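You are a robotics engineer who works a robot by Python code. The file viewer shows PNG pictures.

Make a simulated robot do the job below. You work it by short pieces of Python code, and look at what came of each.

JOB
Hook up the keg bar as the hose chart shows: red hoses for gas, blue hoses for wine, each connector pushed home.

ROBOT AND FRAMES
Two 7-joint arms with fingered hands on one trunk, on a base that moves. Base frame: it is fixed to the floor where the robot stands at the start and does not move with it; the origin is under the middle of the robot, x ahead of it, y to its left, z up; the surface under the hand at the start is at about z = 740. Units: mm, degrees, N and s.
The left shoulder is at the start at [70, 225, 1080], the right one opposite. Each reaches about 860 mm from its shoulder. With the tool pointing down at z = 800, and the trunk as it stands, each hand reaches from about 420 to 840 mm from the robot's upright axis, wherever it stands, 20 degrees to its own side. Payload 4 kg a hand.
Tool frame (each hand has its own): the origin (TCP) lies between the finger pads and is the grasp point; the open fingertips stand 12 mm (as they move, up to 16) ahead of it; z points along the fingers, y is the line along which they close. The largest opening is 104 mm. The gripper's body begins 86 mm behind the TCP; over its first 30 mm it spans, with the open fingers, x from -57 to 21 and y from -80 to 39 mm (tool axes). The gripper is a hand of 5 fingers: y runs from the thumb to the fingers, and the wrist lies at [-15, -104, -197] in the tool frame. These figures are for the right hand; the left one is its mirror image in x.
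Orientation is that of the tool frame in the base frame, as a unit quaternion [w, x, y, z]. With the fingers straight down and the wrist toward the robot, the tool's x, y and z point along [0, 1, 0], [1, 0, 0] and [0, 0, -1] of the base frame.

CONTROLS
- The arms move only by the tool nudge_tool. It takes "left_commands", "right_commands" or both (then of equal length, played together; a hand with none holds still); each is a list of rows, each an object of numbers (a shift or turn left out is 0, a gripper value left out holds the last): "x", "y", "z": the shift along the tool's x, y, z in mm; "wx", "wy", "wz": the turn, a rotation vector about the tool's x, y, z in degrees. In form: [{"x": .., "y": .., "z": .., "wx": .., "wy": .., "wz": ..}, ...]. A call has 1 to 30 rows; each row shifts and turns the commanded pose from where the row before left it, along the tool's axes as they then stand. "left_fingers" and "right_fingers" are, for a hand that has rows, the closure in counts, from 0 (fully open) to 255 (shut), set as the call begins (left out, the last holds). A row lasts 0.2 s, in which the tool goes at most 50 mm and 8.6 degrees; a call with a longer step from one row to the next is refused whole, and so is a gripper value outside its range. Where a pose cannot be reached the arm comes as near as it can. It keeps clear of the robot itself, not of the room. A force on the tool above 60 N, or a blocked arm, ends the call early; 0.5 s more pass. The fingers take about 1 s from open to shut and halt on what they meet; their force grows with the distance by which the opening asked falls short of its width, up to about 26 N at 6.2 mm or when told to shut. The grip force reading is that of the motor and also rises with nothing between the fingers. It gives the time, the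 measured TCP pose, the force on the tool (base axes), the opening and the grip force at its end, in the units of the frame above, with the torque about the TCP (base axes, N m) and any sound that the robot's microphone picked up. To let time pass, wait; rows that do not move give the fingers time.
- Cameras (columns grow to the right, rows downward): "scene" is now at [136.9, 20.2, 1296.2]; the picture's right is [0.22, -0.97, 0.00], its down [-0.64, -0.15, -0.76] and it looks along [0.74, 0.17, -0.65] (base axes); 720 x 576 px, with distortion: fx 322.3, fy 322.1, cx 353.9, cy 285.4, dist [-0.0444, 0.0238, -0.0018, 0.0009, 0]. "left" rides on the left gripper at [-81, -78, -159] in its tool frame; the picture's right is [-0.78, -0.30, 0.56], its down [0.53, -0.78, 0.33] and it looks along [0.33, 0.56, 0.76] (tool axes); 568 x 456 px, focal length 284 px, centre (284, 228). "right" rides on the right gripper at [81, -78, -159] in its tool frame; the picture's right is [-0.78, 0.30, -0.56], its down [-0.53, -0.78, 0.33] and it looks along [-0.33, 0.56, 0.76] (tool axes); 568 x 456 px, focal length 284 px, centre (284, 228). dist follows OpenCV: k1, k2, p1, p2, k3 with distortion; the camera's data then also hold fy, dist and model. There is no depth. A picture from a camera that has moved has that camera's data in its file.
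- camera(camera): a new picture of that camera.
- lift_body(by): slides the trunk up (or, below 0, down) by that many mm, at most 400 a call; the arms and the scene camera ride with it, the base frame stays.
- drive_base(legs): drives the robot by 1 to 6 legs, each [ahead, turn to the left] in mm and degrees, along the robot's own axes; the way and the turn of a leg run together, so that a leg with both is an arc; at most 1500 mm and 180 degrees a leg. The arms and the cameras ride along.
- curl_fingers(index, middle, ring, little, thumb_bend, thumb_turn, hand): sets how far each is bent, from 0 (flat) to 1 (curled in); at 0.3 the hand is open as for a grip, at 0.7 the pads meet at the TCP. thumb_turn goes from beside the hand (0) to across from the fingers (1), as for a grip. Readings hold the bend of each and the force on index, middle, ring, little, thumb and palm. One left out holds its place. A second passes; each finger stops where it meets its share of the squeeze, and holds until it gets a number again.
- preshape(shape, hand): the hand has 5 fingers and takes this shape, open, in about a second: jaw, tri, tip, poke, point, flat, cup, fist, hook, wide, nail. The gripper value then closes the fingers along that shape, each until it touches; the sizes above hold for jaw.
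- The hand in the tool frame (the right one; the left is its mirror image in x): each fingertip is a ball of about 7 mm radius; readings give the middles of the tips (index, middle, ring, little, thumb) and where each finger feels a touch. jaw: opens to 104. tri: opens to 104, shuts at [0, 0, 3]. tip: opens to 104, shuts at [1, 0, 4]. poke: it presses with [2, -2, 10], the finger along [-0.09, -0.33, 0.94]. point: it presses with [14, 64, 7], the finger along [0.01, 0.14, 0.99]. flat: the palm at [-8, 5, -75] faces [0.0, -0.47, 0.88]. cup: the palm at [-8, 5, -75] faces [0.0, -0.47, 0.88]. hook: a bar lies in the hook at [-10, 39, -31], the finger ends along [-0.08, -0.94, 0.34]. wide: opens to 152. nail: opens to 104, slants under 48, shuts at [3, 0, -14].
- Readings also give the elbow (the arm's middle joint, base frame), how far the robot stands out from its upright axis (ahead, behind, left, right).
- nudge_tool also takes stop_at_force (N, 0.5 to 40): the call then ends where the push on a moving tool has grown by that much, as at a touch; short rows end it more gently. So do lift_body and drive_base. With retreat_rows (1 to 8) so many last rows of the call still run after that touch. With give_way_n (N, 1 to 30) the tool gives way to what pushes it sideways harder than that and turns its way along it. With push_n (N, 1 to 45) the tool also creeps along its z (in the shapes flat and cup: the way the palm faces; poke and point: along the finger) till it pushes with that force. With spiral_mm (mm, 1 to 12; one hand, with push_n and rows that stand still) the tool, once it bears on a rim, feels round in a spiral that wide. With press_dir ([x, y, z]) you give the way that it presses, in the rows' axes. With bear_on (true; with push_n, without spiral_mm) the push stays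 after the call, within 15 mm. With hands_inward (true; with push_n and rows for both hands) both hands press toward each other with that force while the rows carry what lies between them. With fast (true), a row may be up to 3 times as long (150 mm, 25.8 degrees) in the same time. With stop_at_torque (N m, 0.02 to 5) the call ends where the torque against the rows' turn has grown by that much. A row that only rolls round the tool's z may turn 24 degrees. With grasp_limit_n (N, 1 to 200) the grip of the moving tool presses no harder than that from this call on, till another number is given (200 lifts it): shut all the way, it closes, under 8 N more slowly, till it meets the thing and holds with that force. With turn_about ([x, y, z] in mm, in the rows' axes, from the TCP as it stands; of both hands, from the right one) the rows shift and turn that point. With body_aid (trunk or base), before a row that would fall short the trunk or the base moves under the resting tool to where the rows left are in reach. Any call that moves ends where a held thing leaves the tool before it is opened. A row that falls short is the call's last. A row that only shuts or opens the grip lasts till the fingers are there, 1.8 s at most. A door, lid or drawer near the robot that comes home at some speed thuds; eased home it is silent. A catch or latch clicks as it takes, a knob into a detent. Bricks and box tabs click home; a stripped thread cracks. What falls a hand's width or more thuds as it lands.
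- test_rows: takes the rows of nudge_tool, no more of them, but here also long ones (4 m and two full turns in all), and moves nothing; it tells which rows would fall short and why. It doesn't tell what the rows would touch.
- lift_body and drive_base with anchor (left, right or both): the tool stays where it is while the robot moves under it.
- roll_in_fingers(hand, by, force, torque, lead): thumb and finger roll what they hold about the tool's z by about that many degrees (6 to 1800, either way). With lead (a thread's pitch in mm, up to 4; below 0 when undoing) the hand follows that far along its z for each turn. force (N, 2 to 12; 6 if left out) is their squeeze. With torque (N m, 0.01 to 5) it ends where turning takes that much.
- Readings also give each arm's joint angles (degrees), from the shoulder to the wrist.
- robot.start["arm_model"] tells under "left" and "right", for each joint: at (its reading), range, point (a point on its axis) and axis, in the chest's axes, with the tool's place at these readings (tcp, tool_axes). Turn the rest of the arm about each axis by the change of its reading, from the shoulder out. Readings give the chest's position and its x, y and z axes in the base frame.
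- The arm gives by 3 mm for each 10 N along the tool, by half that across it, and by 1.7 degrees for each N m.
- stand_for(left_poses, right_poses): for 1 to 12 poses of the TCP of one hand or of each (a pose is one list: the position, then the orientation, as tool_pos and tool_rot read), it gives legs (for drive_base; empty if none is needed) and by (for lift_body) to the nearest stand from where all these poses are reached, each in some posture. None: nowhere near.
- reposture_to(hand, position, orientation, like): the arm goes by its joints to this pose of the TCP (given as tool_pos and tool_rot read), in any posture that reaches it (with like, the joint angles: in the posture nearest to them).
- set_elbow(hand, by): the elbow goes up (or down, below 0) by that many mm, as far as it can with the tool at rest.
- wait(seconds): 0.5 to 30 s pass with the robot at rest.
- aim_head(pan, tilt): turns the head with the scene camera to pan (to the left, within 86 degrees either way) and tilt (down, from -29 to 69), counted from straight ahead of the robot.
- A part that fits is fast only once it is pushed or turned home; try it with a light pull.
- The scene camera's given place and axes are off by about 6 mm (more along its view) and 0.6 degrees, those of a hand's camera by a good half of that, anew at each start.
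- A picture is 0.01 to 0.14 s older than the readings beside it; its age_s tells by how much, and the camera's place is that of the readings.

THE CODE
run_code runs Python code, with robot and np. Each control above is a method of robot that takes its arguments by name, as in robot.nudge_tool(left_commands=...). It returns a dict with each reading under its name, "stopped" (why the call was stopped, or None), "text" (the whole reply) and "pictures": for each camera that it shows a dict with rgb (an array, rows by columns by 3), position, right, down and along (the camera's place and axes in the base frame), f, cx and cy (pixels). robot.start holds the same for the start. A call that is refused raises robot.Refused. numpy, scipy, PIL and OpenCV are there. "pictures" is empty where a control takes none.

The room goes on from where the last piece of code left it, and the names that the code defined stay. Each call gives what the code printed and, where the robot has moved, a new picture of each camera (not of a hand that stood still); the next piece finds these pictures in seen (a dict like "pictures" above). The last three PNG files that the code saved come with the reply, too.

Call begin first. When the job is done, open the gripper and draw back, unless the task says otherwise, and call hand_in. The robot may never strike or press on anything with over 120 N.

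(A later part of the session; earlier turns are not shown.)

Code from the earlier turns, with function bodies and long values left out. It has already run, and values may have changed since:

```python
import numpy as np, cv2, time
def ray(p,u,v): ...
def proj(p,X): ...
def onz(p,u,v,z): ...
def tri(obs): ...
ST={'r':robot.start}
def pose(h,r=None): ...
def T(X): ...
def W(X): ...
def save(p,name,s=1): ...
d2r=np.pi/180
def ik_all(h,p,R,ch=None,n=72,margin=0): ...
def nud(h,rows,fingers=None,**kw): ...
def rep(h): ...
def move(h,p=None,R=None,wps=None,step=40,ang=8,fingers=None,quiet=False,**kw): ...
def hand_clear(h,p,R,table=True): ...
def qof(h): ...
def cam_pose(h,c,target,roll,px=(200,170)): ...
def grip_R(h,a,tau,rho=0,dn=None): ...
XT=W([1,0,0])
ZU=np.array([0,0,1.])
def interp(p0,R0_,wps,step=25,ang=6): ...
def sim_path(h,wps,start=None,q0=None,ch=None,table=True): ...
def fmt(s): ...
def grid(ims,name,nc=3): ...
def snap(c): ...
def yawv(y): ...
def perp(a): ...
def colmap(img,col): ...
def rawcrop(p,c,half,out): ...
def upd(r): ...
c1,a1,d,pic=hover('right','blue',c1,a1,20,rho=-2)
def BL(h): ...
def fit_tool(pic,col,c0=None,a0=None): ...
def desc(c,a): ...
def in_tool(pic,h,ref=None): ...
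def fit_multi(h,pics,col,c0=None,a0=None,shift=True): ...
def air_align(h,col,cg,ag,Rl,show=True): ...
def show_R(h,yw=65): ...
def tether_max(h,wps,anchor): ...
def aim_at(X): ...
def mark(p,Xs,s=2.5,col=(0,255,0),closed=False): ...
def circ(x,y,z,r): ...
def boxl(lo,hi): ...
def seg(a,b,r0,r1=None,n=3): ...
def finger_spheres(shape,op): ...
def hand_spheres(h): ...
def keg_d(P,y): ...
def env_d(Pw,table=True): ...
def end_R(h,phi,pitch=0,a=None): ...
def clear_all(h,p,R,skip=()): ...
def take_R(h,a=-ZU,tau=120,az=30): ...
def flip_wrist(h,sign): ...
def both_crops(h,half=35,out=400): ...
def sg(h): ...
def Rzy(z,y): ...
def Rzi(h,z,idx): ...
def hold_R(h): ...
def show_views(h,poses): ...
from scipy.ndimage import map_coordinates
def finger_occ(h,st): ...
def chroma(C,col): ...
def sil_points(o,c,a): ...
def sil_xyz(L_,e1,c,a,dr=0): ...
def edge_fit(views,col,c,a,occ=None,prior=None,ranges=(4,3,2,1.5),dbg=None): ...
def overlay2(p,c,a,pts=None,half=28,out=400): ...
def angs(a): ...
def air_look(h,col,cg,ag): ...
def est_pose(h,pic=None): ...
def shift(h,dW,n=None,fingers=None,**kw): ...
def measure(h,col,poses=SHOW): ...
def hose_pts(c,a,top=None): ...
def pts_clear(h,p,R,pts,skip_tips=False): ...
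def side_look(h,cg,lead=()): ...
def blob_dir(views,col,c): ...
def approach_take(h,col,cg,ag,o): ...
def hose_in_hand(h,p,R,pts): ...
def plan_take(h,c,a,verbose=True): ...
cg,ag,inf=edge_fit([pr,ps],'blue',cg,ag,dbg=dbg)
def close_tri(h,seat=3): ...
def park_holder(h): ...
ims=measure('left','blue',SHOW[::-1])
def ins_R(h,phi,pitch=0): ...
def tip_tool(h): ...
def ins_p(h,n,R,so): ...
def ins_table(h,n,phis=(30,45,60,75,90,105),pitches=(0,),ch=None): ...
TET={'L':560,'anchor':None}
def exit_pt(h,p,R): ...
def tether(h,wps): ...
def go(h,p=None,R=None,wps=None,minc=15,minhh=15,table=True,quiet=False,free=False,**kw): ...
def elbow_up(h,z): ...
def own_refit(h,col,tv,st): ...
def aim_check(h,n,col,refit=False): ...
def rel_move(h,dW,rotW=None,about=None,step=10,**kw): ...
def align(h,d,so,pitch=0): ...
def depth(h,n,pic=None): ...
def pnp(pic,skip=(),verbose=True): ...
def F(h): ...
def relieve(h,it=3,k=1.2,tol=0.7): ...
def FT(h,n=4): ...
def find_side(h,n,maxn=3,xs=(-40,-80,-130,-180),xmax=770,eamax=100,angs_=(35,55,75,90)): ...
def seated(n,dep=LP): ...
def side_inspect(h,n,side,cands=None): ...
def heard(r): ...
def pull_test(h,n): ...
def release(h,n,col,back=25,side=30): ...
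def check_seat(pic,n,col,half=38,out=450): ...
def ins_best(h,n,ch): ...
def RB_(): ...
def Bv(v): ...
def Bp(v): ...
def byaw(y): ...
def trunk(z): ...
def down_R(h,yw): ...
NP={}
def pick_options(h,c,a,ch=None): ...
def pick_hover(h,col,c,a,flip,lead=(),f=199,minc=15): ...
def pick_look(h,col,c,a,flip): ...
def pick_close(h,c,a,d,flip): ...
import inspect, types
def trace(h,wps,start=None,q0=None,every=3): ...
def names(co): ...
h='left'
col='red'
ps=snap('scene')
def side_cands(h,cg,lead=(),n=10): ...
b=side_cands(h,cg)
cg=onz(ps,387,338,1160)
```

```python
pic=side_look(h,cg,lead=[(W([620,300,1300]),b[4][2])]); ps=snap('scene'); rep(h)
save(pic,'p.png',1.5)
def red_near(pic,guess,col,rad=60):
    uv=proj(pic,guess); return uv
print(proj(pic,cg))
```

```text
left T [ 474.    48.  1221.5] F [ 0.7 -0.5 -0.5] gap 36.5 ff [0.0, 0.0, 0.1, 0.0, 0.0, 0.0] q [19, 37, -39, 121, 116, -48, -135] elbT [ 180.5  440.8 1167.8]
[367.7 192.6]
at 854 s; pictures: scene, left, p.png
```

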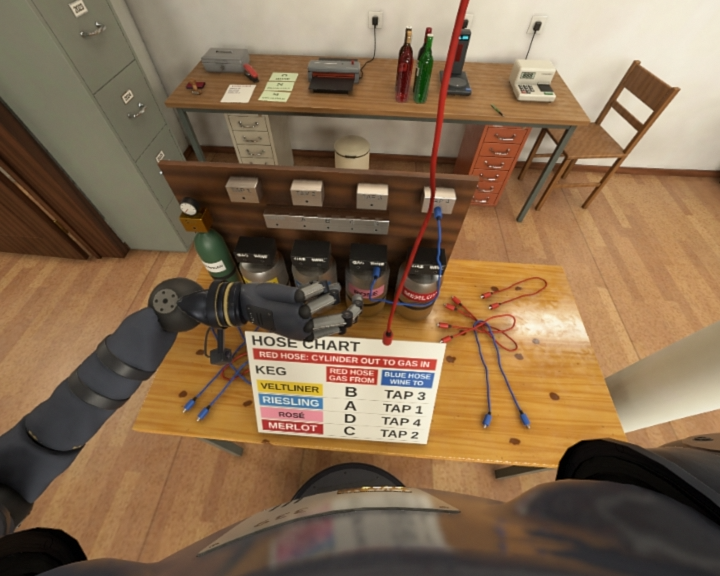

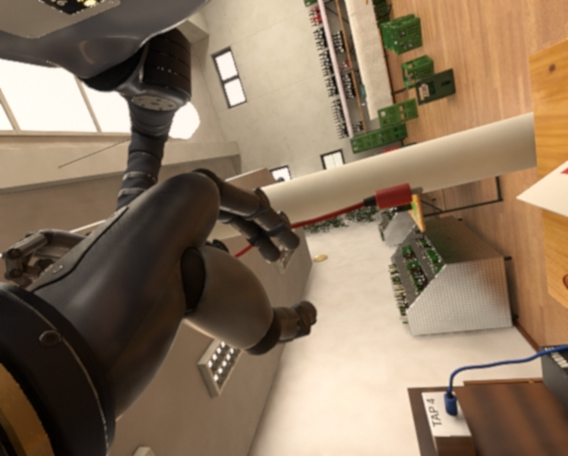

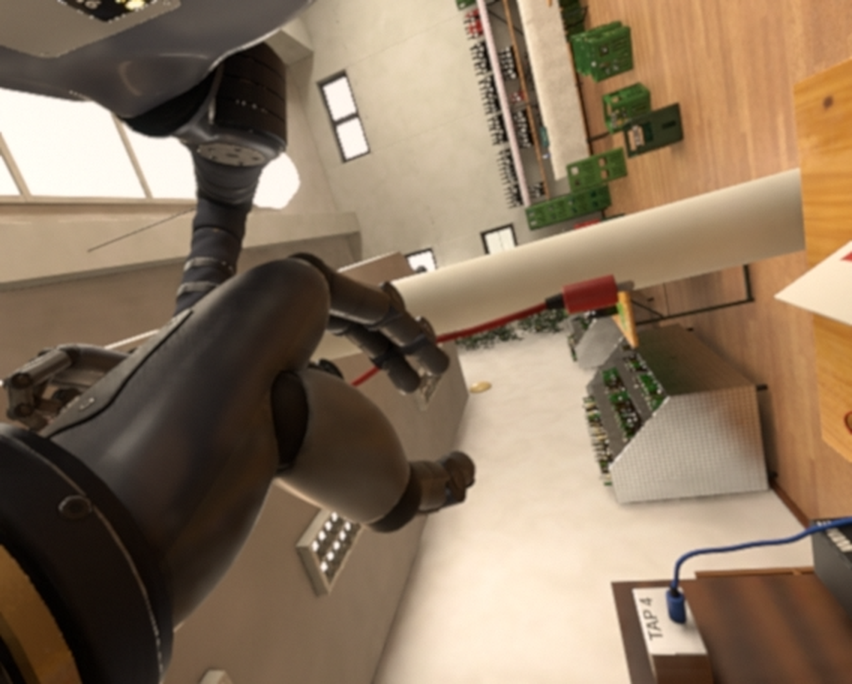

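```python
def blob_px(pic,col,guess,rad_mm=70):
    uv=proj(pic,guess); dist=np.linalg.norm(guess-pic['position']); k=pic['f']/dist
    s=max(1,int(np.ceil(2.0/k))); r=int(rad_mm*k)
    M=np.array([[s,0,r*s-s*uv[0]],[0,s,r*s-s*uv[1]]]); I=cv2.warpAffine(pic['rgb'],M,(2*r*s,2*r*s),flags=cv2.INTER_CUBIC)
    m=(colmap(I,col)[0]>0.5).astype(np.uint8); ks=int(10*k*s)|1
    m=cv2.morphologyEx(m,cv2.MORPH_OPEN,cv2.getStructuringElement(cv2.MORPH_ELLIPSE,(ks,ks)))
    n,lab,stt,cen=cv2.connectedComponentsWithStats(m); out=[]
    for i in range(1,n):
        A=stt[i][4]/(k*s)**2
        if 110<A<750: out.append(((cen[i]-M[:,2])/s,A))
    return sorted(out,key=lambda t:np.linalg.norm(t[0]-uv))
def hang_fit(h,col,pic,ps,cg):
    b1=blob_px(pic,col,cg)[0][0]; 
    # along the hand camera's ray, take the point that best meets a blob of the scene camera
    d=ray(pic,*b1); c0=pic['position']+d*((cg-pic['position'])@d)/(d@d)
    b2=blob_px(ps,col,c0,50); print('hand px',b1,'scene',[(np.round(x_[0]).tolist(),int(x_[1])) for x_ in b2],'guess px',proj(ps,c0))
    if b2: 
        r_=tri([(pic,*b1),(ps,*b2[0][0])]); c0=r_[0] if isinstance(r_,tuple) else r_
    cg,ag,inf,dbg=blob_dir([pic,ps],col,c0); print(T(cg),T(ag),inf)
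    return cg,ag,[overlay2(v,cg,ag,dbg.get(i)) for i,v in enumerate([pic,ps])]
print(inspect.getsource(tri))
cg,ag,ims=hang_fit(h,col,pic,ps,cg); grid(ims,'a.png')
oo=plan_take(h,cg,ag)
```

```text
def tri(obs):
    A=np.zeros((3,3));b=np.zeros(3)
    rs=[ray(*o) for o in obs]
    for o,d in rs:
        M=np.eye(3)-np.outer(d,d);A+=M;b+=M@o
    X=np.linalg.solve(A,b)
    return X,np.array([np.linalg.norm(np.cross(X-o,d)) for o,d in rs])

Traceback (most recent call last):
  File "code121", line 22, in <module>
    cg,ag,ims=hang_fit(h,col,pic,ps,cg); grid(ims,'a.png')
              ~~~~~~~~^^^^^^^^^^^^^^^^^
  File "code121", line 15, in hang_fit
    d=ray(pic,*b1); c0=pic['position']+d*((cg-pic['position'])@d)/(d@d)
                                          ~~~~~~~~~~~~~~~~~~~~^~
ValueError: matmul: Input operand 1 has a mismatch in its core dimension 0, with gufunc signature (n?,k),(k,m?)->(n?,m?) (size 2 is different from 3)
at 854 s; pictures: none, as the robot has not moved
```

```python
def hang_fit(h,col,pic,ps,cg):
    b1=blob_px(pic,col,cg)[0][0]
    o_,d=ray(pic,*b1); c0=o_+d*((cg-o_)@d)/(d@d)
    b2=blob_px(ps,col,c0,50); print('hand px',b1,'scene',[(np.round(x_[0]).tolist(),int(x_[1])) for x_ in b2],'guess px',proj(ps,c0))
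    if b2: c0,e_=tri([(pic,*b1),(ps,*b2[0][0])]); print('tri',T(c0),e_)
    cg,ag,inf,dbg=blob_dir([pic,ps],col,c0); print(T(cg),T(ag),inf)
    return cg,ag,[overlay2(v,cg,ag,dbg.get(i)) for i,v in enumerate([pic,ps])]
cg,ag,ims=hang_fit(h,col,pic,ps,cg); grid(ims,'a.png')
oo=plan_take(h,cg,ag)
```

```text
hand px [393.  196.5] scene [([387.0, 339.0], 197)] guess px [384.3 338.6]
tri [ 451.4  -23.1 1141.7] [0.6 0.6]
[ 452.2  -23.3 1142.6] [ 0.1  0.  -1. ] {'n': [23, 35], 'rms': 0.18, 'sd': [0.1, 0.1, 0.1, 0.9, 0.8]}
take lean 25 idx [-0.9, 0.4, -0.1] hose clear 0 vis 23 [88, 2, -104, 82, 133, -69, -53]
take lean 25 idx [-1.0, 0.2, -0.1] hose clear 0 vis 25 [91, 8, -107, 90, 133, -56, -42]
take lean 25 idx [-1.0, -0.1, -0.1] hose clear 0 vis 27 [98, 12, -116, 99, 138, -38, -34]
at 854 s; pictures: a.png
```

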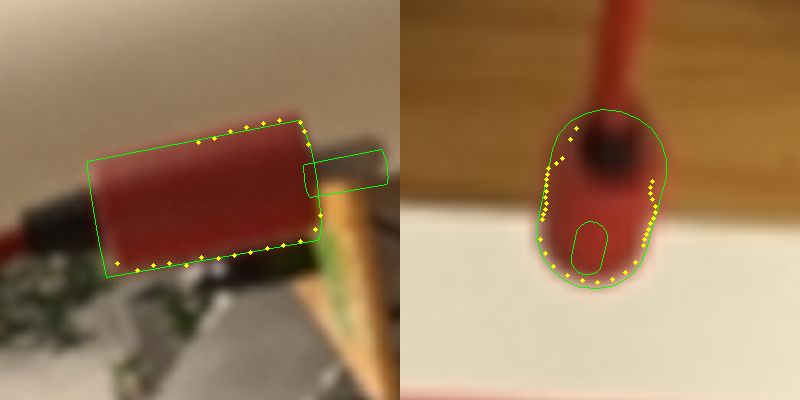

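```python
def track_hose(views,col,c,a,n=16,step=10):
    Ms=[cv2.GaussianBlur(colmap(v['rgb'],col)[0].astype(np.float32),(0,0),0.8) for v in views]
    pts=[c-a*22]; d=-a.copy(); g=np.linspace(-.45,.45,19); out=[]
    for k in range(n):
        e,f=perp(d); D=d+g[:,None,None]*e+g[None,:,None]*f; D/=np.linalg.norm(D,axis=-1,keepdims=True); sc=0; per=[]
        for v,M in zip(views,Ms):
            s_=0
            for t in(0.7,1.0,1.5):
                uv=proj(v,(pts[-1]+D*step*t).reshape(-1,3)); s_=s_+map_coordinates(M,[uv[:,1],uv[:,0]],order=1,cval=0).reshape(19,19)/3
            per.append(s_); sc=sc+s_
        sc=sc-0.8*(g[:,None]**2+g[None]**2); i,j=np.unravel_index(np.argmax(sc),sc.shape)
        if min(p_[i,j] for p_ in per)<0.15 and k>1: break
        pts.append(pts[-1]+D[i,j]*step); d=D[i,j]*0.6+d*0.4; d/=np.linalg.norm(d)
    return np.array(pts)
tr=track_hose([pic,ps],col,cg,ag); print(np.round(T(tr-cg)).astype(int).tolist())
grid([mark(pic,[tr],1.2),mark(ps,[tr],1.0)],'a.png')
```

```text
[[-1, 0, 22], [0, 2, 32], [2, 1, 42], [3, 1, 51], [4, 1, 61], [5, 0, 71], [5, 0, 81], [6, -1, 91]]
at 854 s; pictures: a.png
```

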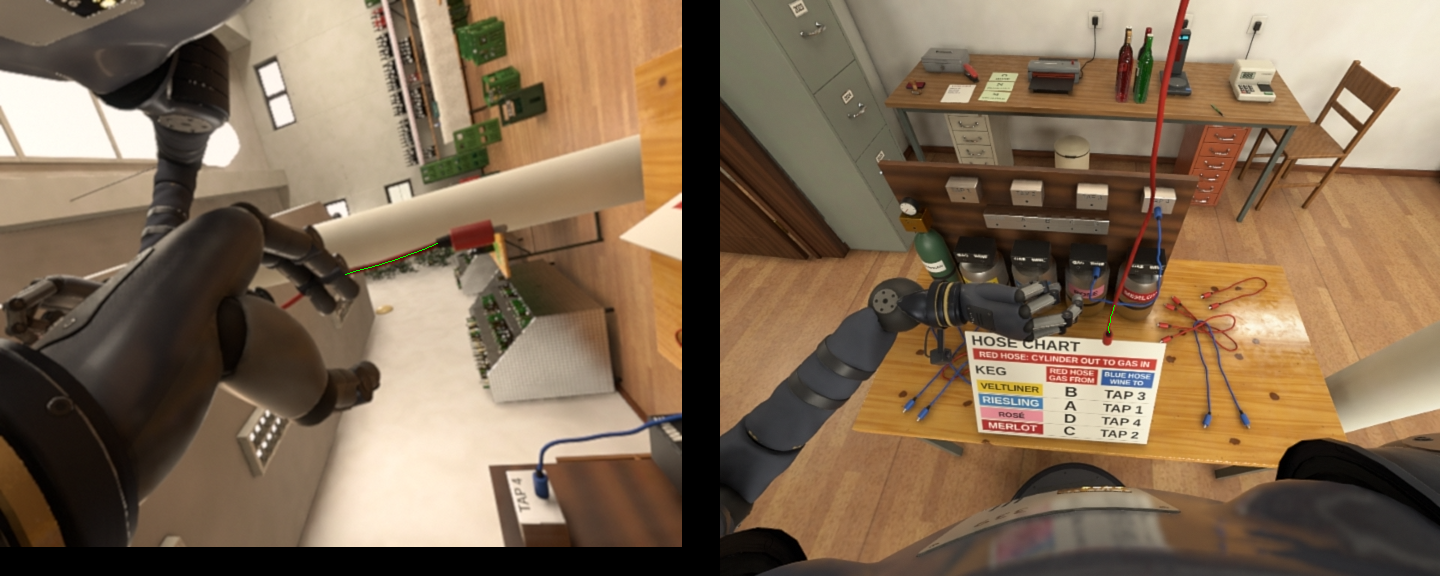

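```python
o=oo[0]
c2,a2,d,ims=approach_take(h,col,cg,ag,o); print(T(d)); rep(h); grid(ims,'a.png')
```

```text
approach clear 13
conn [ 452.7  -23.4 1143.5] in tool [-14.2   0.4   8.6] ax 22.2 ay 2.3 {'n': [29, 37], 'rms': 0.11, 'sd': [0.1, 0.1, 0.3, 0.5, 0.5]} gap 36.5
[-12.3   5.2   4.7]
left T [ 467.2  -29.8 1145.2] F [-0.9  0.2 -0.6] gap 36.5 ff [0.0, 0.0, 0.0, 0.0, 0.0, 0.1] q [73, 1, -85, 78, 113, -84, -46] elbT [ 432.2  290.5 1324.3]
at 860 s; pictures: scene, left, a.png
```

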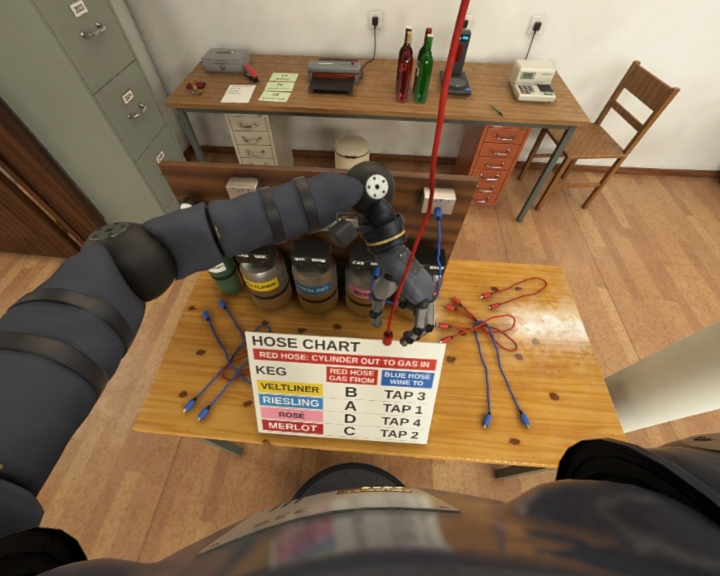

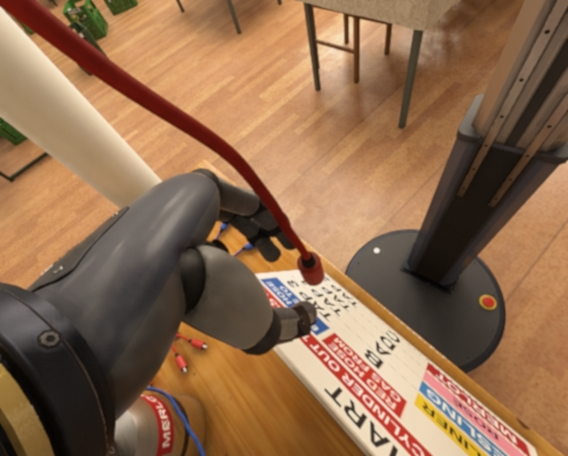

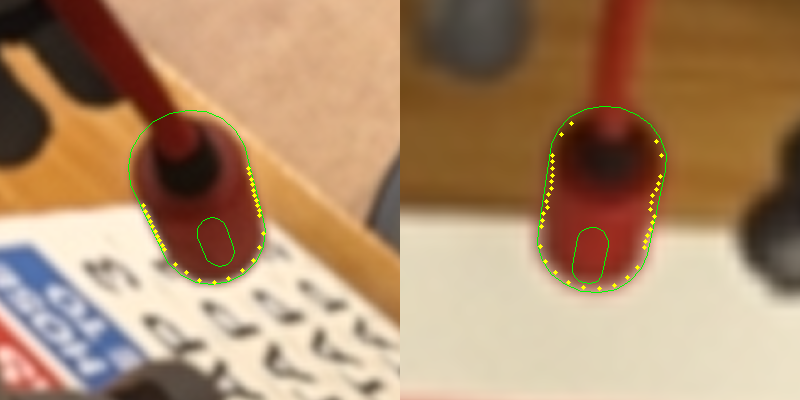

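```python
shift(h,d,n=3); c3,a3,d,ims=air_look(h,col,c2,a2); print(T(d)); grid(ims,'a.png')
```

```text
conn [ 452.6  -23.4 1143.7] in tool [0.4 0.7 7.3] ax 22.1 ay 1.9 {'n': [21, 37], 'rms': 0.09, 'sd': [0.1, 0.1, 0.4, 0.6, 0.5]} gap 36.5
[ 0.2 -0.9  0.5]
at 861 s; pictures: scene, left, a.png
```

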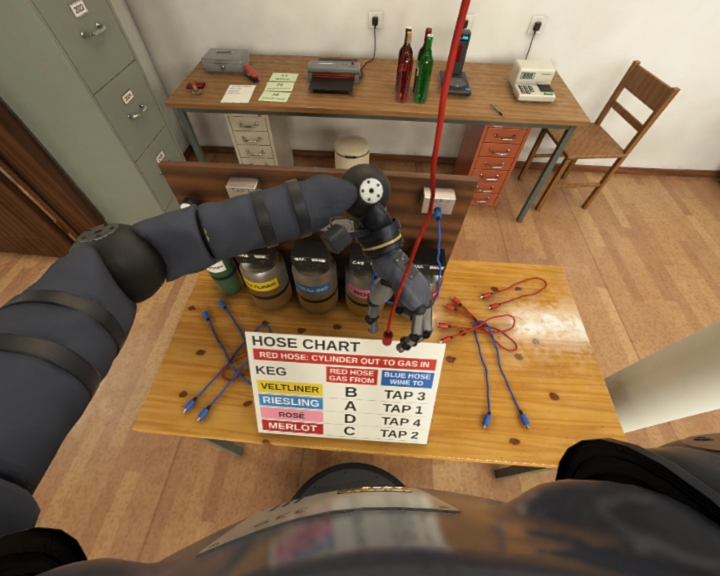

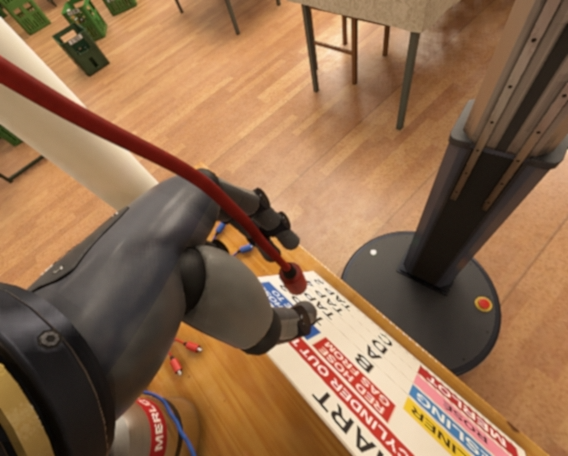

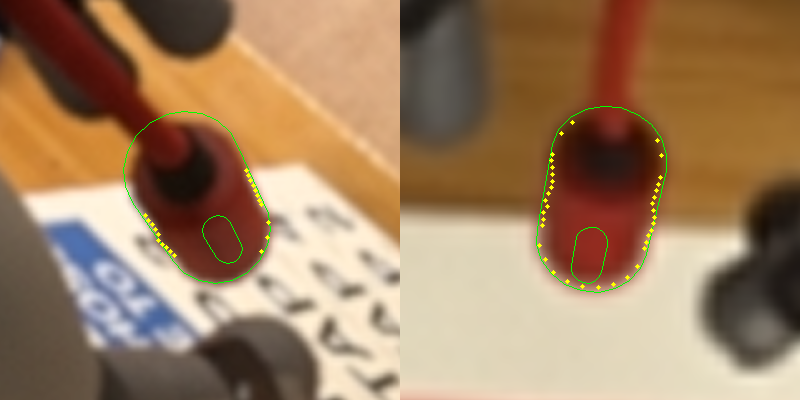

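```python
shift(h,d*0.5,n=1); close_tri(h); TET['L']=430; TET['anchor']=None
grid(both_crops(h),'a.png'); rep('left'); rep('right')
```

```text
closed gap 7.4 [4.3, 4.2, 0.0, 0.1, 7.2, 0.1] [[-9.7, 10.6, 4.0], [9.2, 10.4, 2.9], [-1.4, -12.1, 3.0]]
left T [ 454.7  -23.5 1148.2] F [ 0.4 -0.4  0.1] gap 7.4 ff [4.3, 4.2, 0.0, 0.1, 7.2, 0.1] q [73, 3, -84, 82, 112, -83, -44] elbT [ 426.3  302.6 1323. ]
right T [ 469.2  -19.  1599.7] F [-0.1 -0.2  0.5] gap 10.1 ff [8.8, 0.1, 0.0, 0.0, 8.9, 0.0] q [15, 132, 10, 126, 47, 51, 0] elbT [ 232.  -450.5 1642.5]
at 870 s; pictures: scene, left, a.png
```

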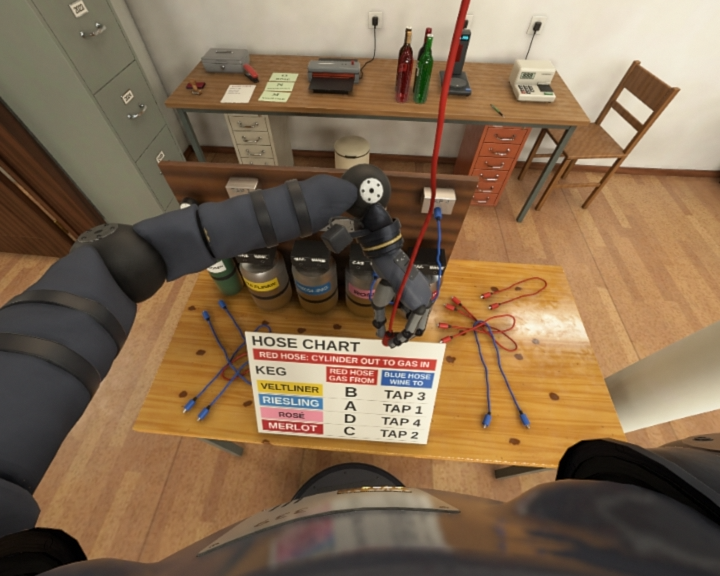

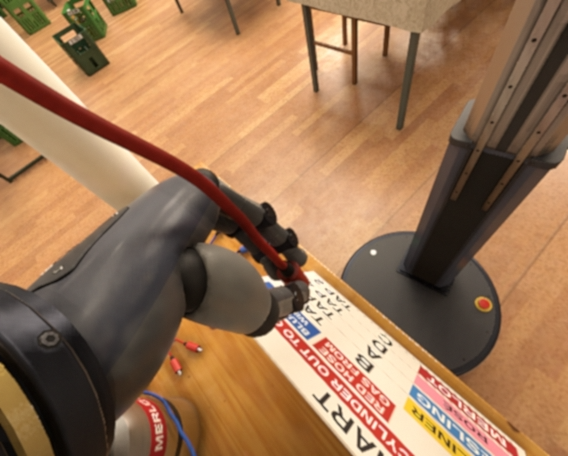

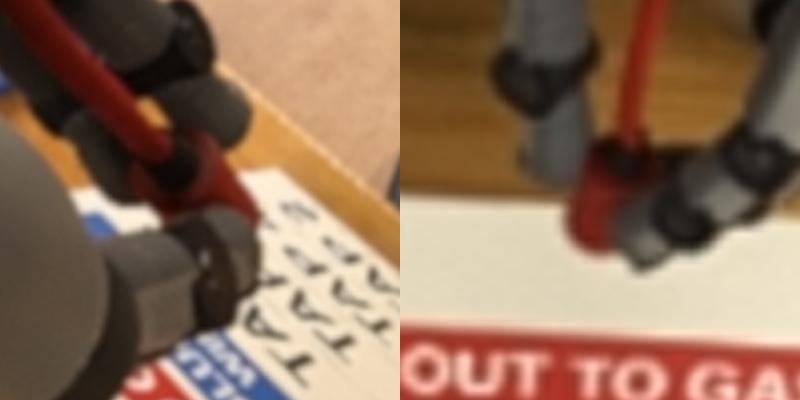

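```python
def roll_R(h,ang,zdir=None):
    """fingers toward the other hand; ang=0 index down, +90 index toward the robot, 180 index up, -90 index away"""
    z=W([.5,sg(h),0]) if zdir is None else np.array(zdir,float); z=z/np.linalg.norm(z)
    b_=-XT-z*(-XT@z); b_/=np.linalg.norm(b_); dn=-ZU-z*(-ZU@z); dn/=np.linalg.norm(dn)
    return Rzi(h,z,dn*np.cos(ang*d2r)+b_*np.sin(ang*d2r))
def dry(h,wps):
    st=pose(h);q=qof(h)
    for w in wps:
        s=sim_path(h,[w],start=st,q0=q); print(h,np.round(T(w[0])).astype(int).tolist(),fmt(s)); st=w;q=s['q']
for sgn in(1,-1):
    dry('right',[(W([480,-190,1430]),roll_R('right',0)),(W([480,-170,1300]),roll_R('right',80*sgn)),(W([480,-60,1200]),roll_R('right',140*sgn)),(W([480,0,1165]),roll_R('right',160*sgn))]); print()
dry('left',[(W([480,40,1290]),Rzi('left',W([0,-1,-1]),W([-1,0,-.3]))),(W([490,60,1420]),hold_R('left')),(W([490,40,1570]),hold_R('left'))])
```

```text
right [480, -190, 1430] hand 295 pillar#2 arm 291 self 192 hh 203 jump 7 m 14 fail None q [27, 122, -45, 123, 23, 80, -26]
right [480, -170, 1300] hand 246 chart#3 arm 248 self 208 hh 102 jump 10 m 21 fail None q [-13, 96, -43, 123, 47, 85, -4]
right [480, -60, 1200] hand 151 chart#5 arm 175 self 68 hh -10 jump 10 m 17 fail None q [-23, 53, -38, 127, 61, 50, 14]
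right [480, 0, 1165] hand 120 chart#14 arm 176 self 14 hh -13 jump 4 m 17 fail None q [-21, 38, -43, 126, 75, 41, 8]

right [480, -190, 1430] hand 295 pillar#2 arm 291 self 192 hh 203 jump 7 m 14 fail None q [27, 122, -45, 123, 23, 80, -26]
right [480, -170, 1300] hand 252 chart#21 arm 293 self 200 hh 107 jump 5 m 1 fail 13 q [39, 125, -59, 143, -15, 33, -71]
right [480, -60, 1200] hand 240 chart#21 arm 1000000000 self 1000000000 hh 1000000000 jump 0 m 1000000000 fail 0 q [39, 125, -59, 143, -15, 33, -71]
right [480, 0, 1165] hand 147 chart#7 arm 1000000000 self 1000000000 hh 1000000000 jump 0 m 1000000000 fail 0 q [39, 125, -59, 143, -15, 33, -71]

left [480, 40, 1290] hand 153 chart#22 arm 246 self 123 hh 227 jump 5 m 31 fail None q [55, 36, -57, 110, 131, -54, -69]
left [490, 60, 1420] hand 275 chart#17 arm 226 self 105 hh 171 jump 6 m 31 fail None q [43, 16, -20, 111, 123, -82, -128]
left [490, 40, 1570] hand 320 chart#0 arm 228 self 110 hh 47 jump 3 m 33 fail None q [67, 12, -21, 104, 125, -76, -112]
at 870 s; pictures: none, as the robot has not moved
```

```python
go('right',W([480,-190,1430]),roll_R('right',0),step=25,quiet=True)
go('left',wps=[(W([480,40,1290]),Rzi('left',W([0,-1,-1]),W([-1,0,-.3]))),(W([490,60,1420]),hold_R('left'))],step=25,ang=7)
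go('right',W([480,-170,1330]),roll_R('right',80),step=25,ang=7)
aim_at(W([480,-60,1330])); ps=snap('scene'); save(ps,'s.png',1.4)
```

```text
left T [ 487.8   61.2 1420.9] F [ 0.3  0.  -0.5] gap 7.9 ff [4.3, 3.6, 0.0, 0.0, 6.7, 0.0] q [47, 26, -29, 112, 130, -73, -134] elbT [ 320.3  414.9 1228. ]
right T [ 480.  -173.  1330.6] F [-1.  -0.2  0.1] gap 10.1 ff [8.7, 0.0, 0.0, 0.0, 8.9, 0.0] q [17, 99, -68, 127, 48, 82, -1] elbT [ 280.7 -527.4 1455.5]
at 883 s; pictures: scene, right, left, s.png
```

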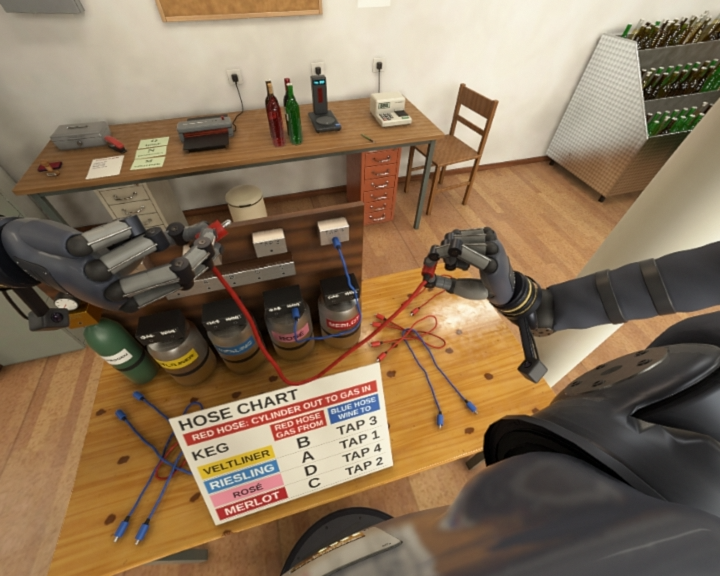

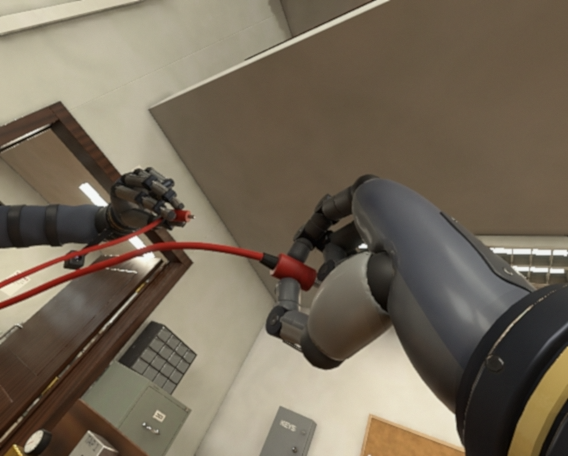

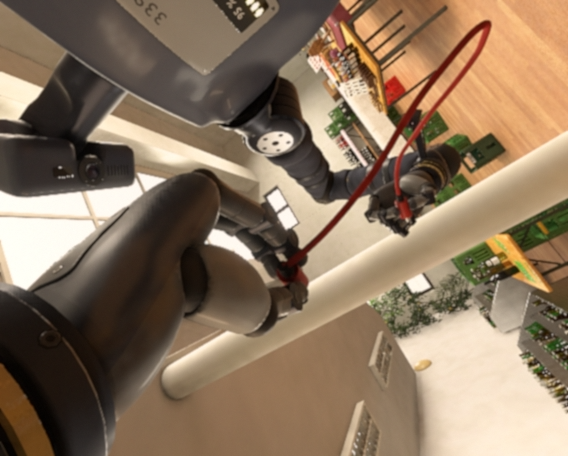

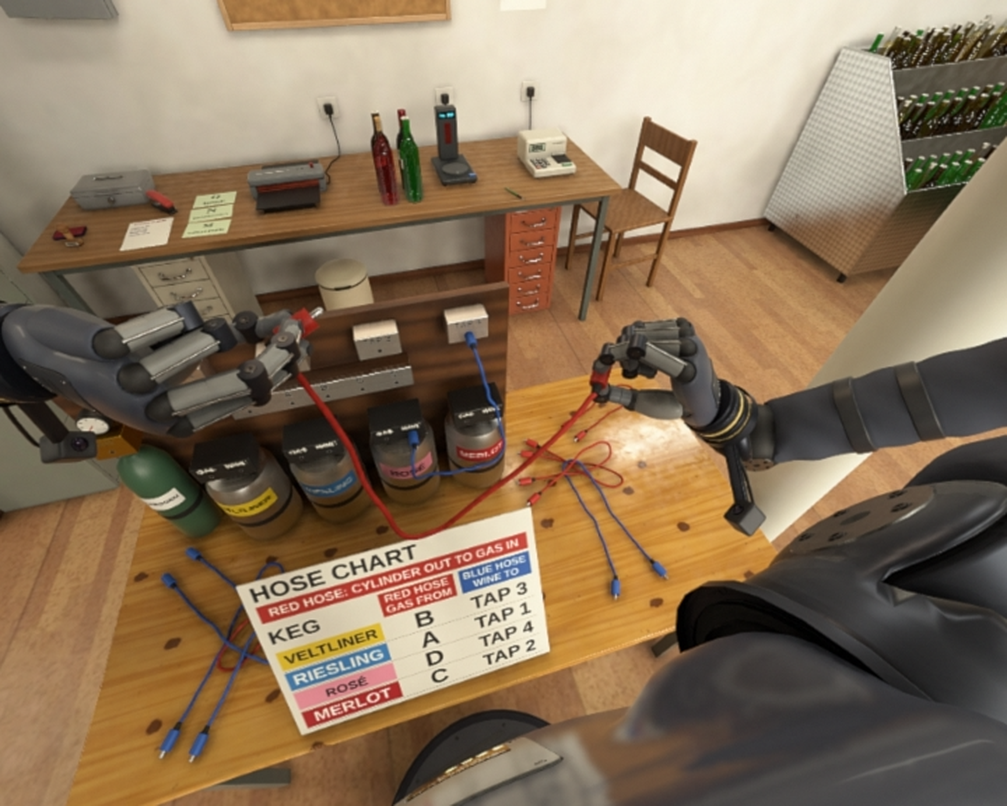

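```python
go('right',W([480,-130,1330]),roll_R('right',90),step=25,ang=7,quiet=True)
go('left',W([490,40,1570]),hold_R('left'),step=25,ang=7)
TET['L']=480
go('right',wps=[(W([480,-50,1240]),roll_R('right',140)),(W([480,10,1190]),roll_R('right',160))],step=15,ang=7,stop_at_force=3)
TET['L']=430
upd(robot.aim_head(pan=-10,tilt=45)); ps=snap('scene'); save(ps,'s.png',1.4)
```

```text
left T [ 490.3   38.5 1570.3] F [-0.1  0.1 -0.6] gap 7.9 ff [4.2, 3.6, 0.0, 0.0, 6.6, 0.1] q [70, 20, -29, 104, 133, -68, -118] elbT [ 395.1  397.8 1329.3]
Traceback (most recent call last):
  File "code129", line 4, in <module>
    go('right',wps=[(W([480,-50,1240]),roll_R('right',140)),(W([480,10,1190]),roll_R('right',160))],step=15,ang=7,stop_at_force=3)
    ~~^^^^^^^^^^^^^^^^^^^^^^^^^^^^^^^^^^^^^^^^^^^^^^^^^^^^^^^^^^^^^^^^^^^^^^^^^^^^^^^^^^^^^^^^^^^^^^^^^^^^^^^^^^^^^^^^^^^^^^^^^^^^
  File "code80", line 16, in go
    raise RuntimeError('path refused: '+fmt(s)+' tether %.0f/%.0f | '%(td,tl)+t[:300])
RuntimeError: path refused: hand 143 chart#14 arm 196 self 11 hh 254 jump 14 m 9 fail None q [-11, 43, -54, 130, 86, 49, -2] tether 401/375 | every row is in reach
right fingertips at the last pose, as now bent (base frame): [[478.0, 78.0, 1194.0], [457.0, 37.0, 1179.0], [459.0, 30.0, 1163.0], [461.0, 25.0, 1151.0], [456.0, 84.0, 1186.0]]
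at 886 s; pictures: scene, right, left
```

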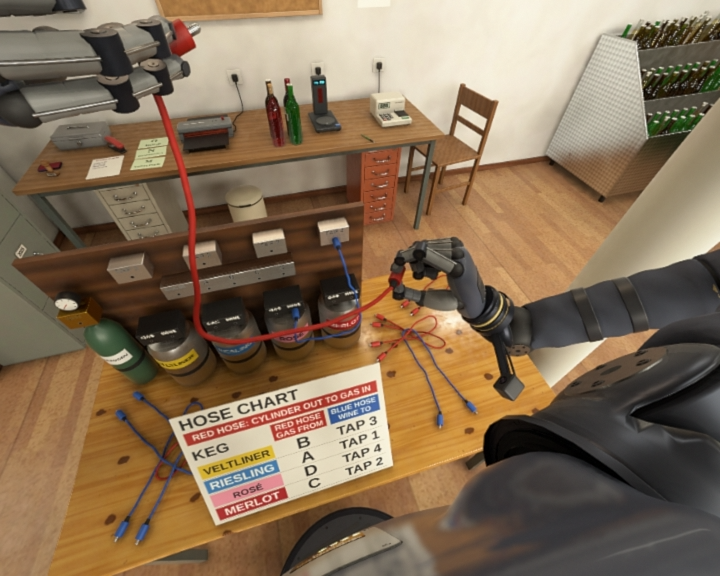

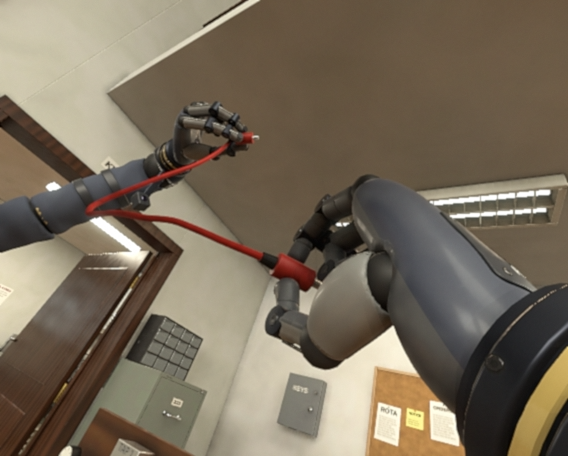

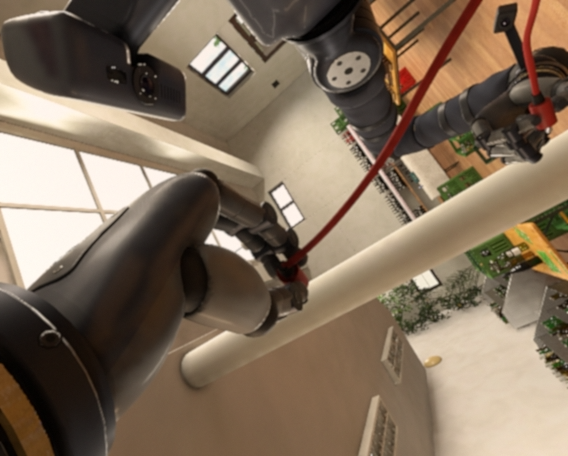

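```python
def exit_pt(h,p,R): return p+R@(np.array([25*sg(h),0,-45.]) if ST['r'][h+'_shape']=='tri' else np.array([-40*sg(h)*NP.get(h,1),0,-5.]))
TET['L']=460
go('right',wps=[(W([480,-60,1240]),roll_R('right',140)),(W([480,-10,1190]),roll_R('right',160))],step=15,ang=7,stop_at_force=3)
TET['L']=430
upd(robot.aim_head(pan=-10,tilt=45)); ps=snap('scene'); save(ps,'s.png',1.4)
```

```text
right T [ 482.6   -9.2 1189.2] F [-0.3  0.5  0.3] gap 9.9 ff [7.7, 0.0, 0.0, 0.1, 7.7, 0.0] q [6, 53, -74, 131, 91, 64, 1] elbT [ 298.3 -445.8 1211.4]
at 896 s; pictures: scene, right, s.png
```

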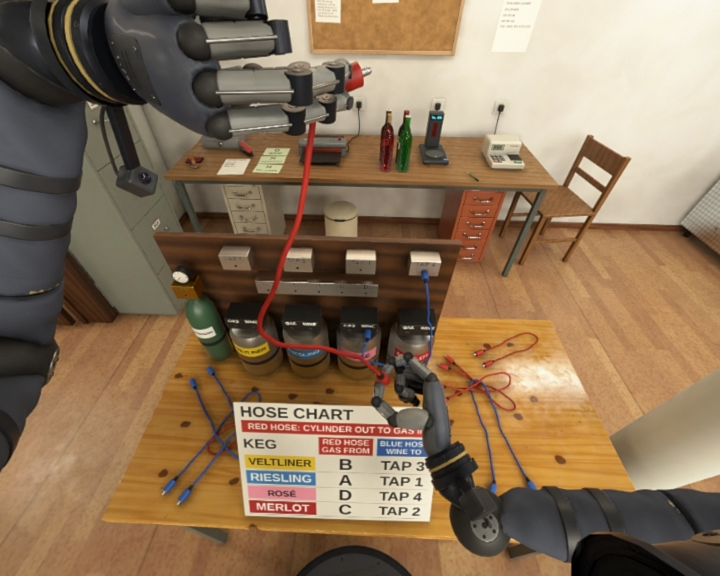

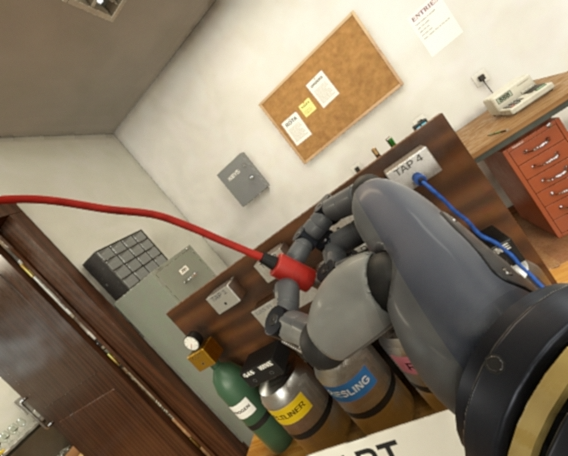

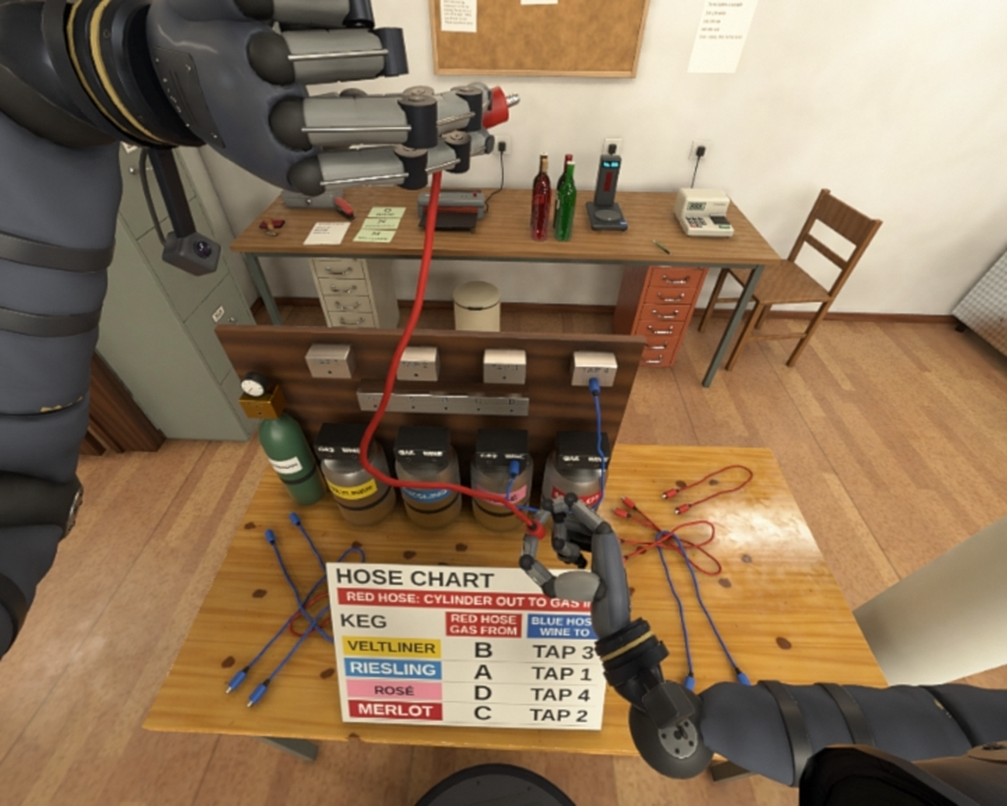

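```python
move('left',W([490,20,1608]),step=8,stop_at_force=1.5)
i1=snap('scene')['rgb']
nud('right',[{}]*6,fingers=150); TET['L']=0
p,R=pose('right'); move('right',p-R[:,2]*90,R,step=15)
ps=snap('scene'); grid([i1,ps['rgb']],'s.png')
```

```text
left T [ 491.7   22.  1607. ] F [ 0.5 -0.2  0. ] gap 7.2 ff [4.3, 4.1, 0.0, 0.0, 6.6, 0.1] q [76, 16, -30, 100, 132, -68, -115] elbT [ 411.2  381.9 1367.2]
right T [ 441.2  -91.  1188.3] F [-0.9 -0.3 -0.1] gap 42.5 ff [0.0, 0.0, 0.0, 0.1, 0.0, 0.0] q [-2, 69, -77, 134, 79, 73, 14] elbT [ 278.3 -500.  1284.5]
at 903 s; pictures: scene, right, left, s.png
```

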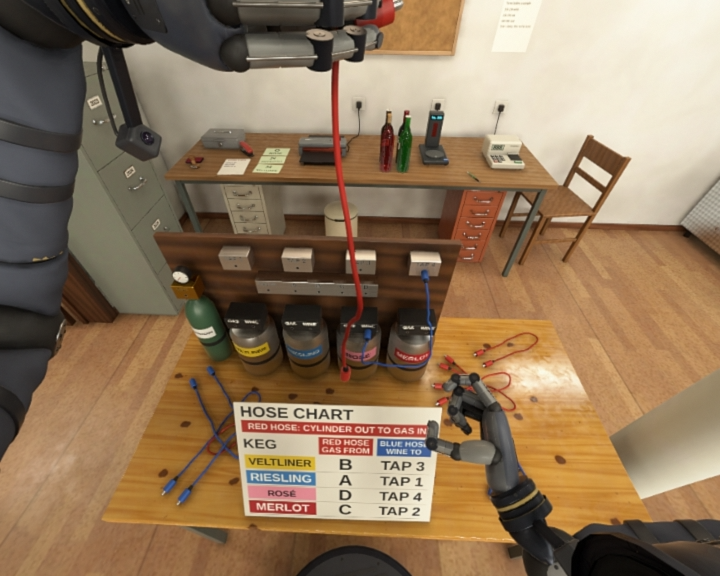

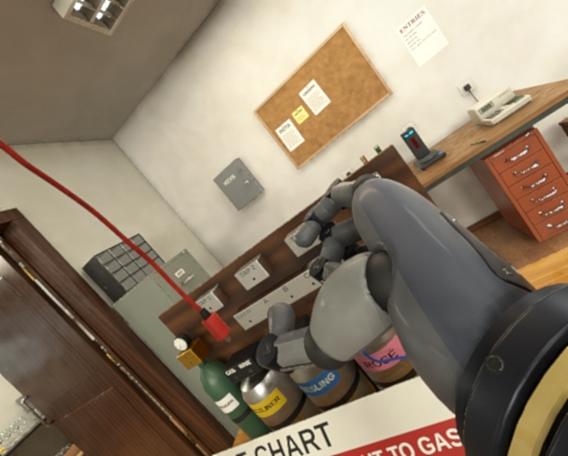

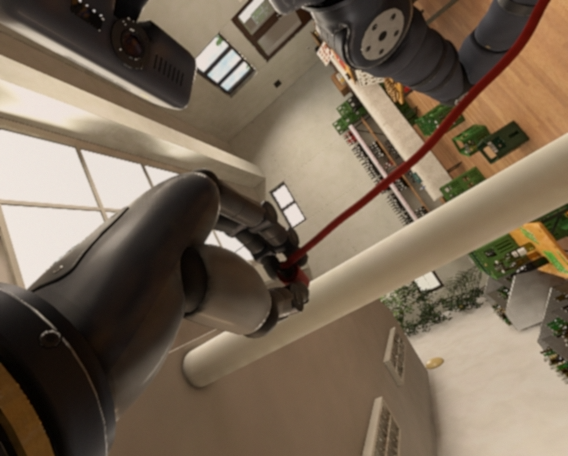

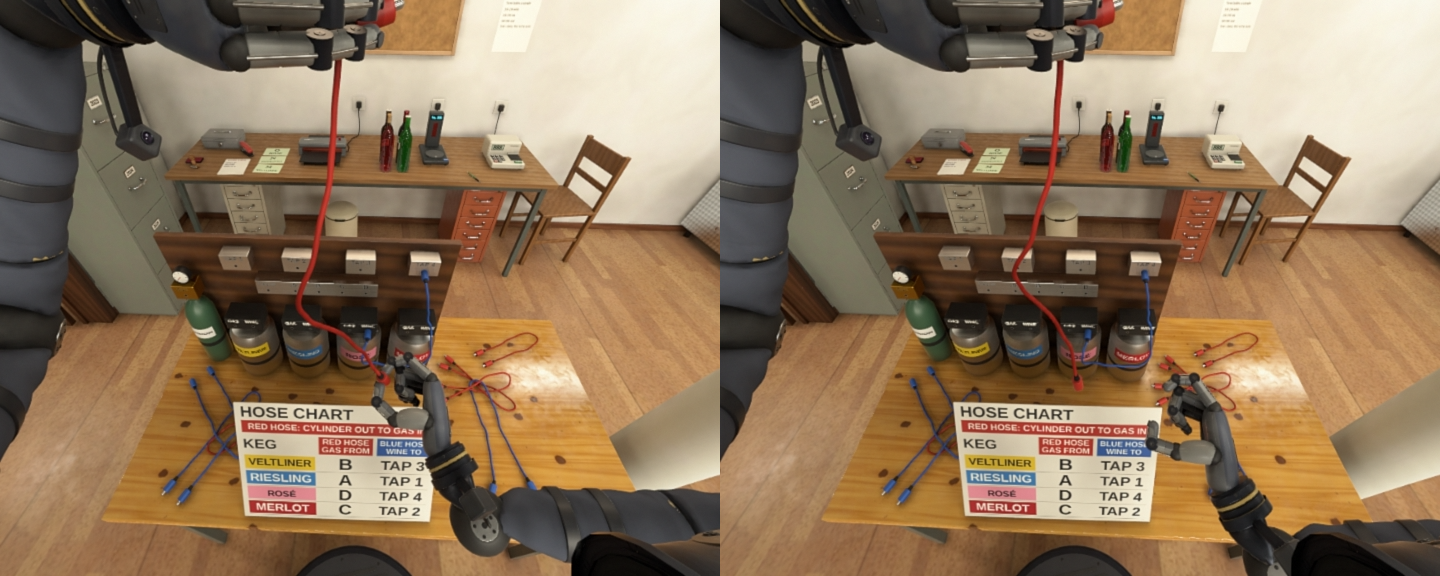

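```python
h='right'
FLIP={'right':(W([500,-400,1350]),grip_R('right',yawv(90),10,40)),'left':(W([500,420,1350]),grip_R('left',yawv(-90),10,40))}
dry(h,[(W([480,-250,1280]),pose(h)[1]),FLIP[h]])
go(h,wps=[(W([480,-250,1280]),pose(h)[1]),FLIP[h]],free=True)
upd(robot.preshape(shape='tri',hand=h)); nud(h,[{}]*3,fingers=165)
flip_wrist(h,-1)
upd(robot.aim_head(pan=-8,tilt=55))
```

```text
right [480, -250, 1280] hand 166 chart#15 arm 244 self 78 hh 394 jump 57 m 6 fail None q [-44, 119, -47, 136, 86, 106, 47]
right [500, -400, 1350] hand 239 pillar#2 arm 237 self 109 hh 100 jump 150 m 0 fail None q [112, -4, 84, 103, 65, 100, 98]
right T [ 501.1 -400.  1349.7] F [ 0.9 -0.3  0.4] gap 42.5 ff [0.1, 0.0, 0.0, 0.0, 0.1, 0.1] q [1, 147, -34, 102, -23, 66, 172] elbT [ 265.8 -388.2 1691.6]
flip to [ 21.2 120.8 -22.8 102.  126.6 -86.4  16.8] clear 181.5513554988649 328.1670821906423
right T [ 500.8 -399.6 1349.7] F [0.1 0.1 0.6] gap 38.2 ff [0.0, 0.1, 0.0, 0.1, 0.0, 0.0] q [23, 118, -22, 102, 125, -88, 18] elbT [ 238.4 -501.5 1564.2]
at 920 s; pictures: scene, right
```

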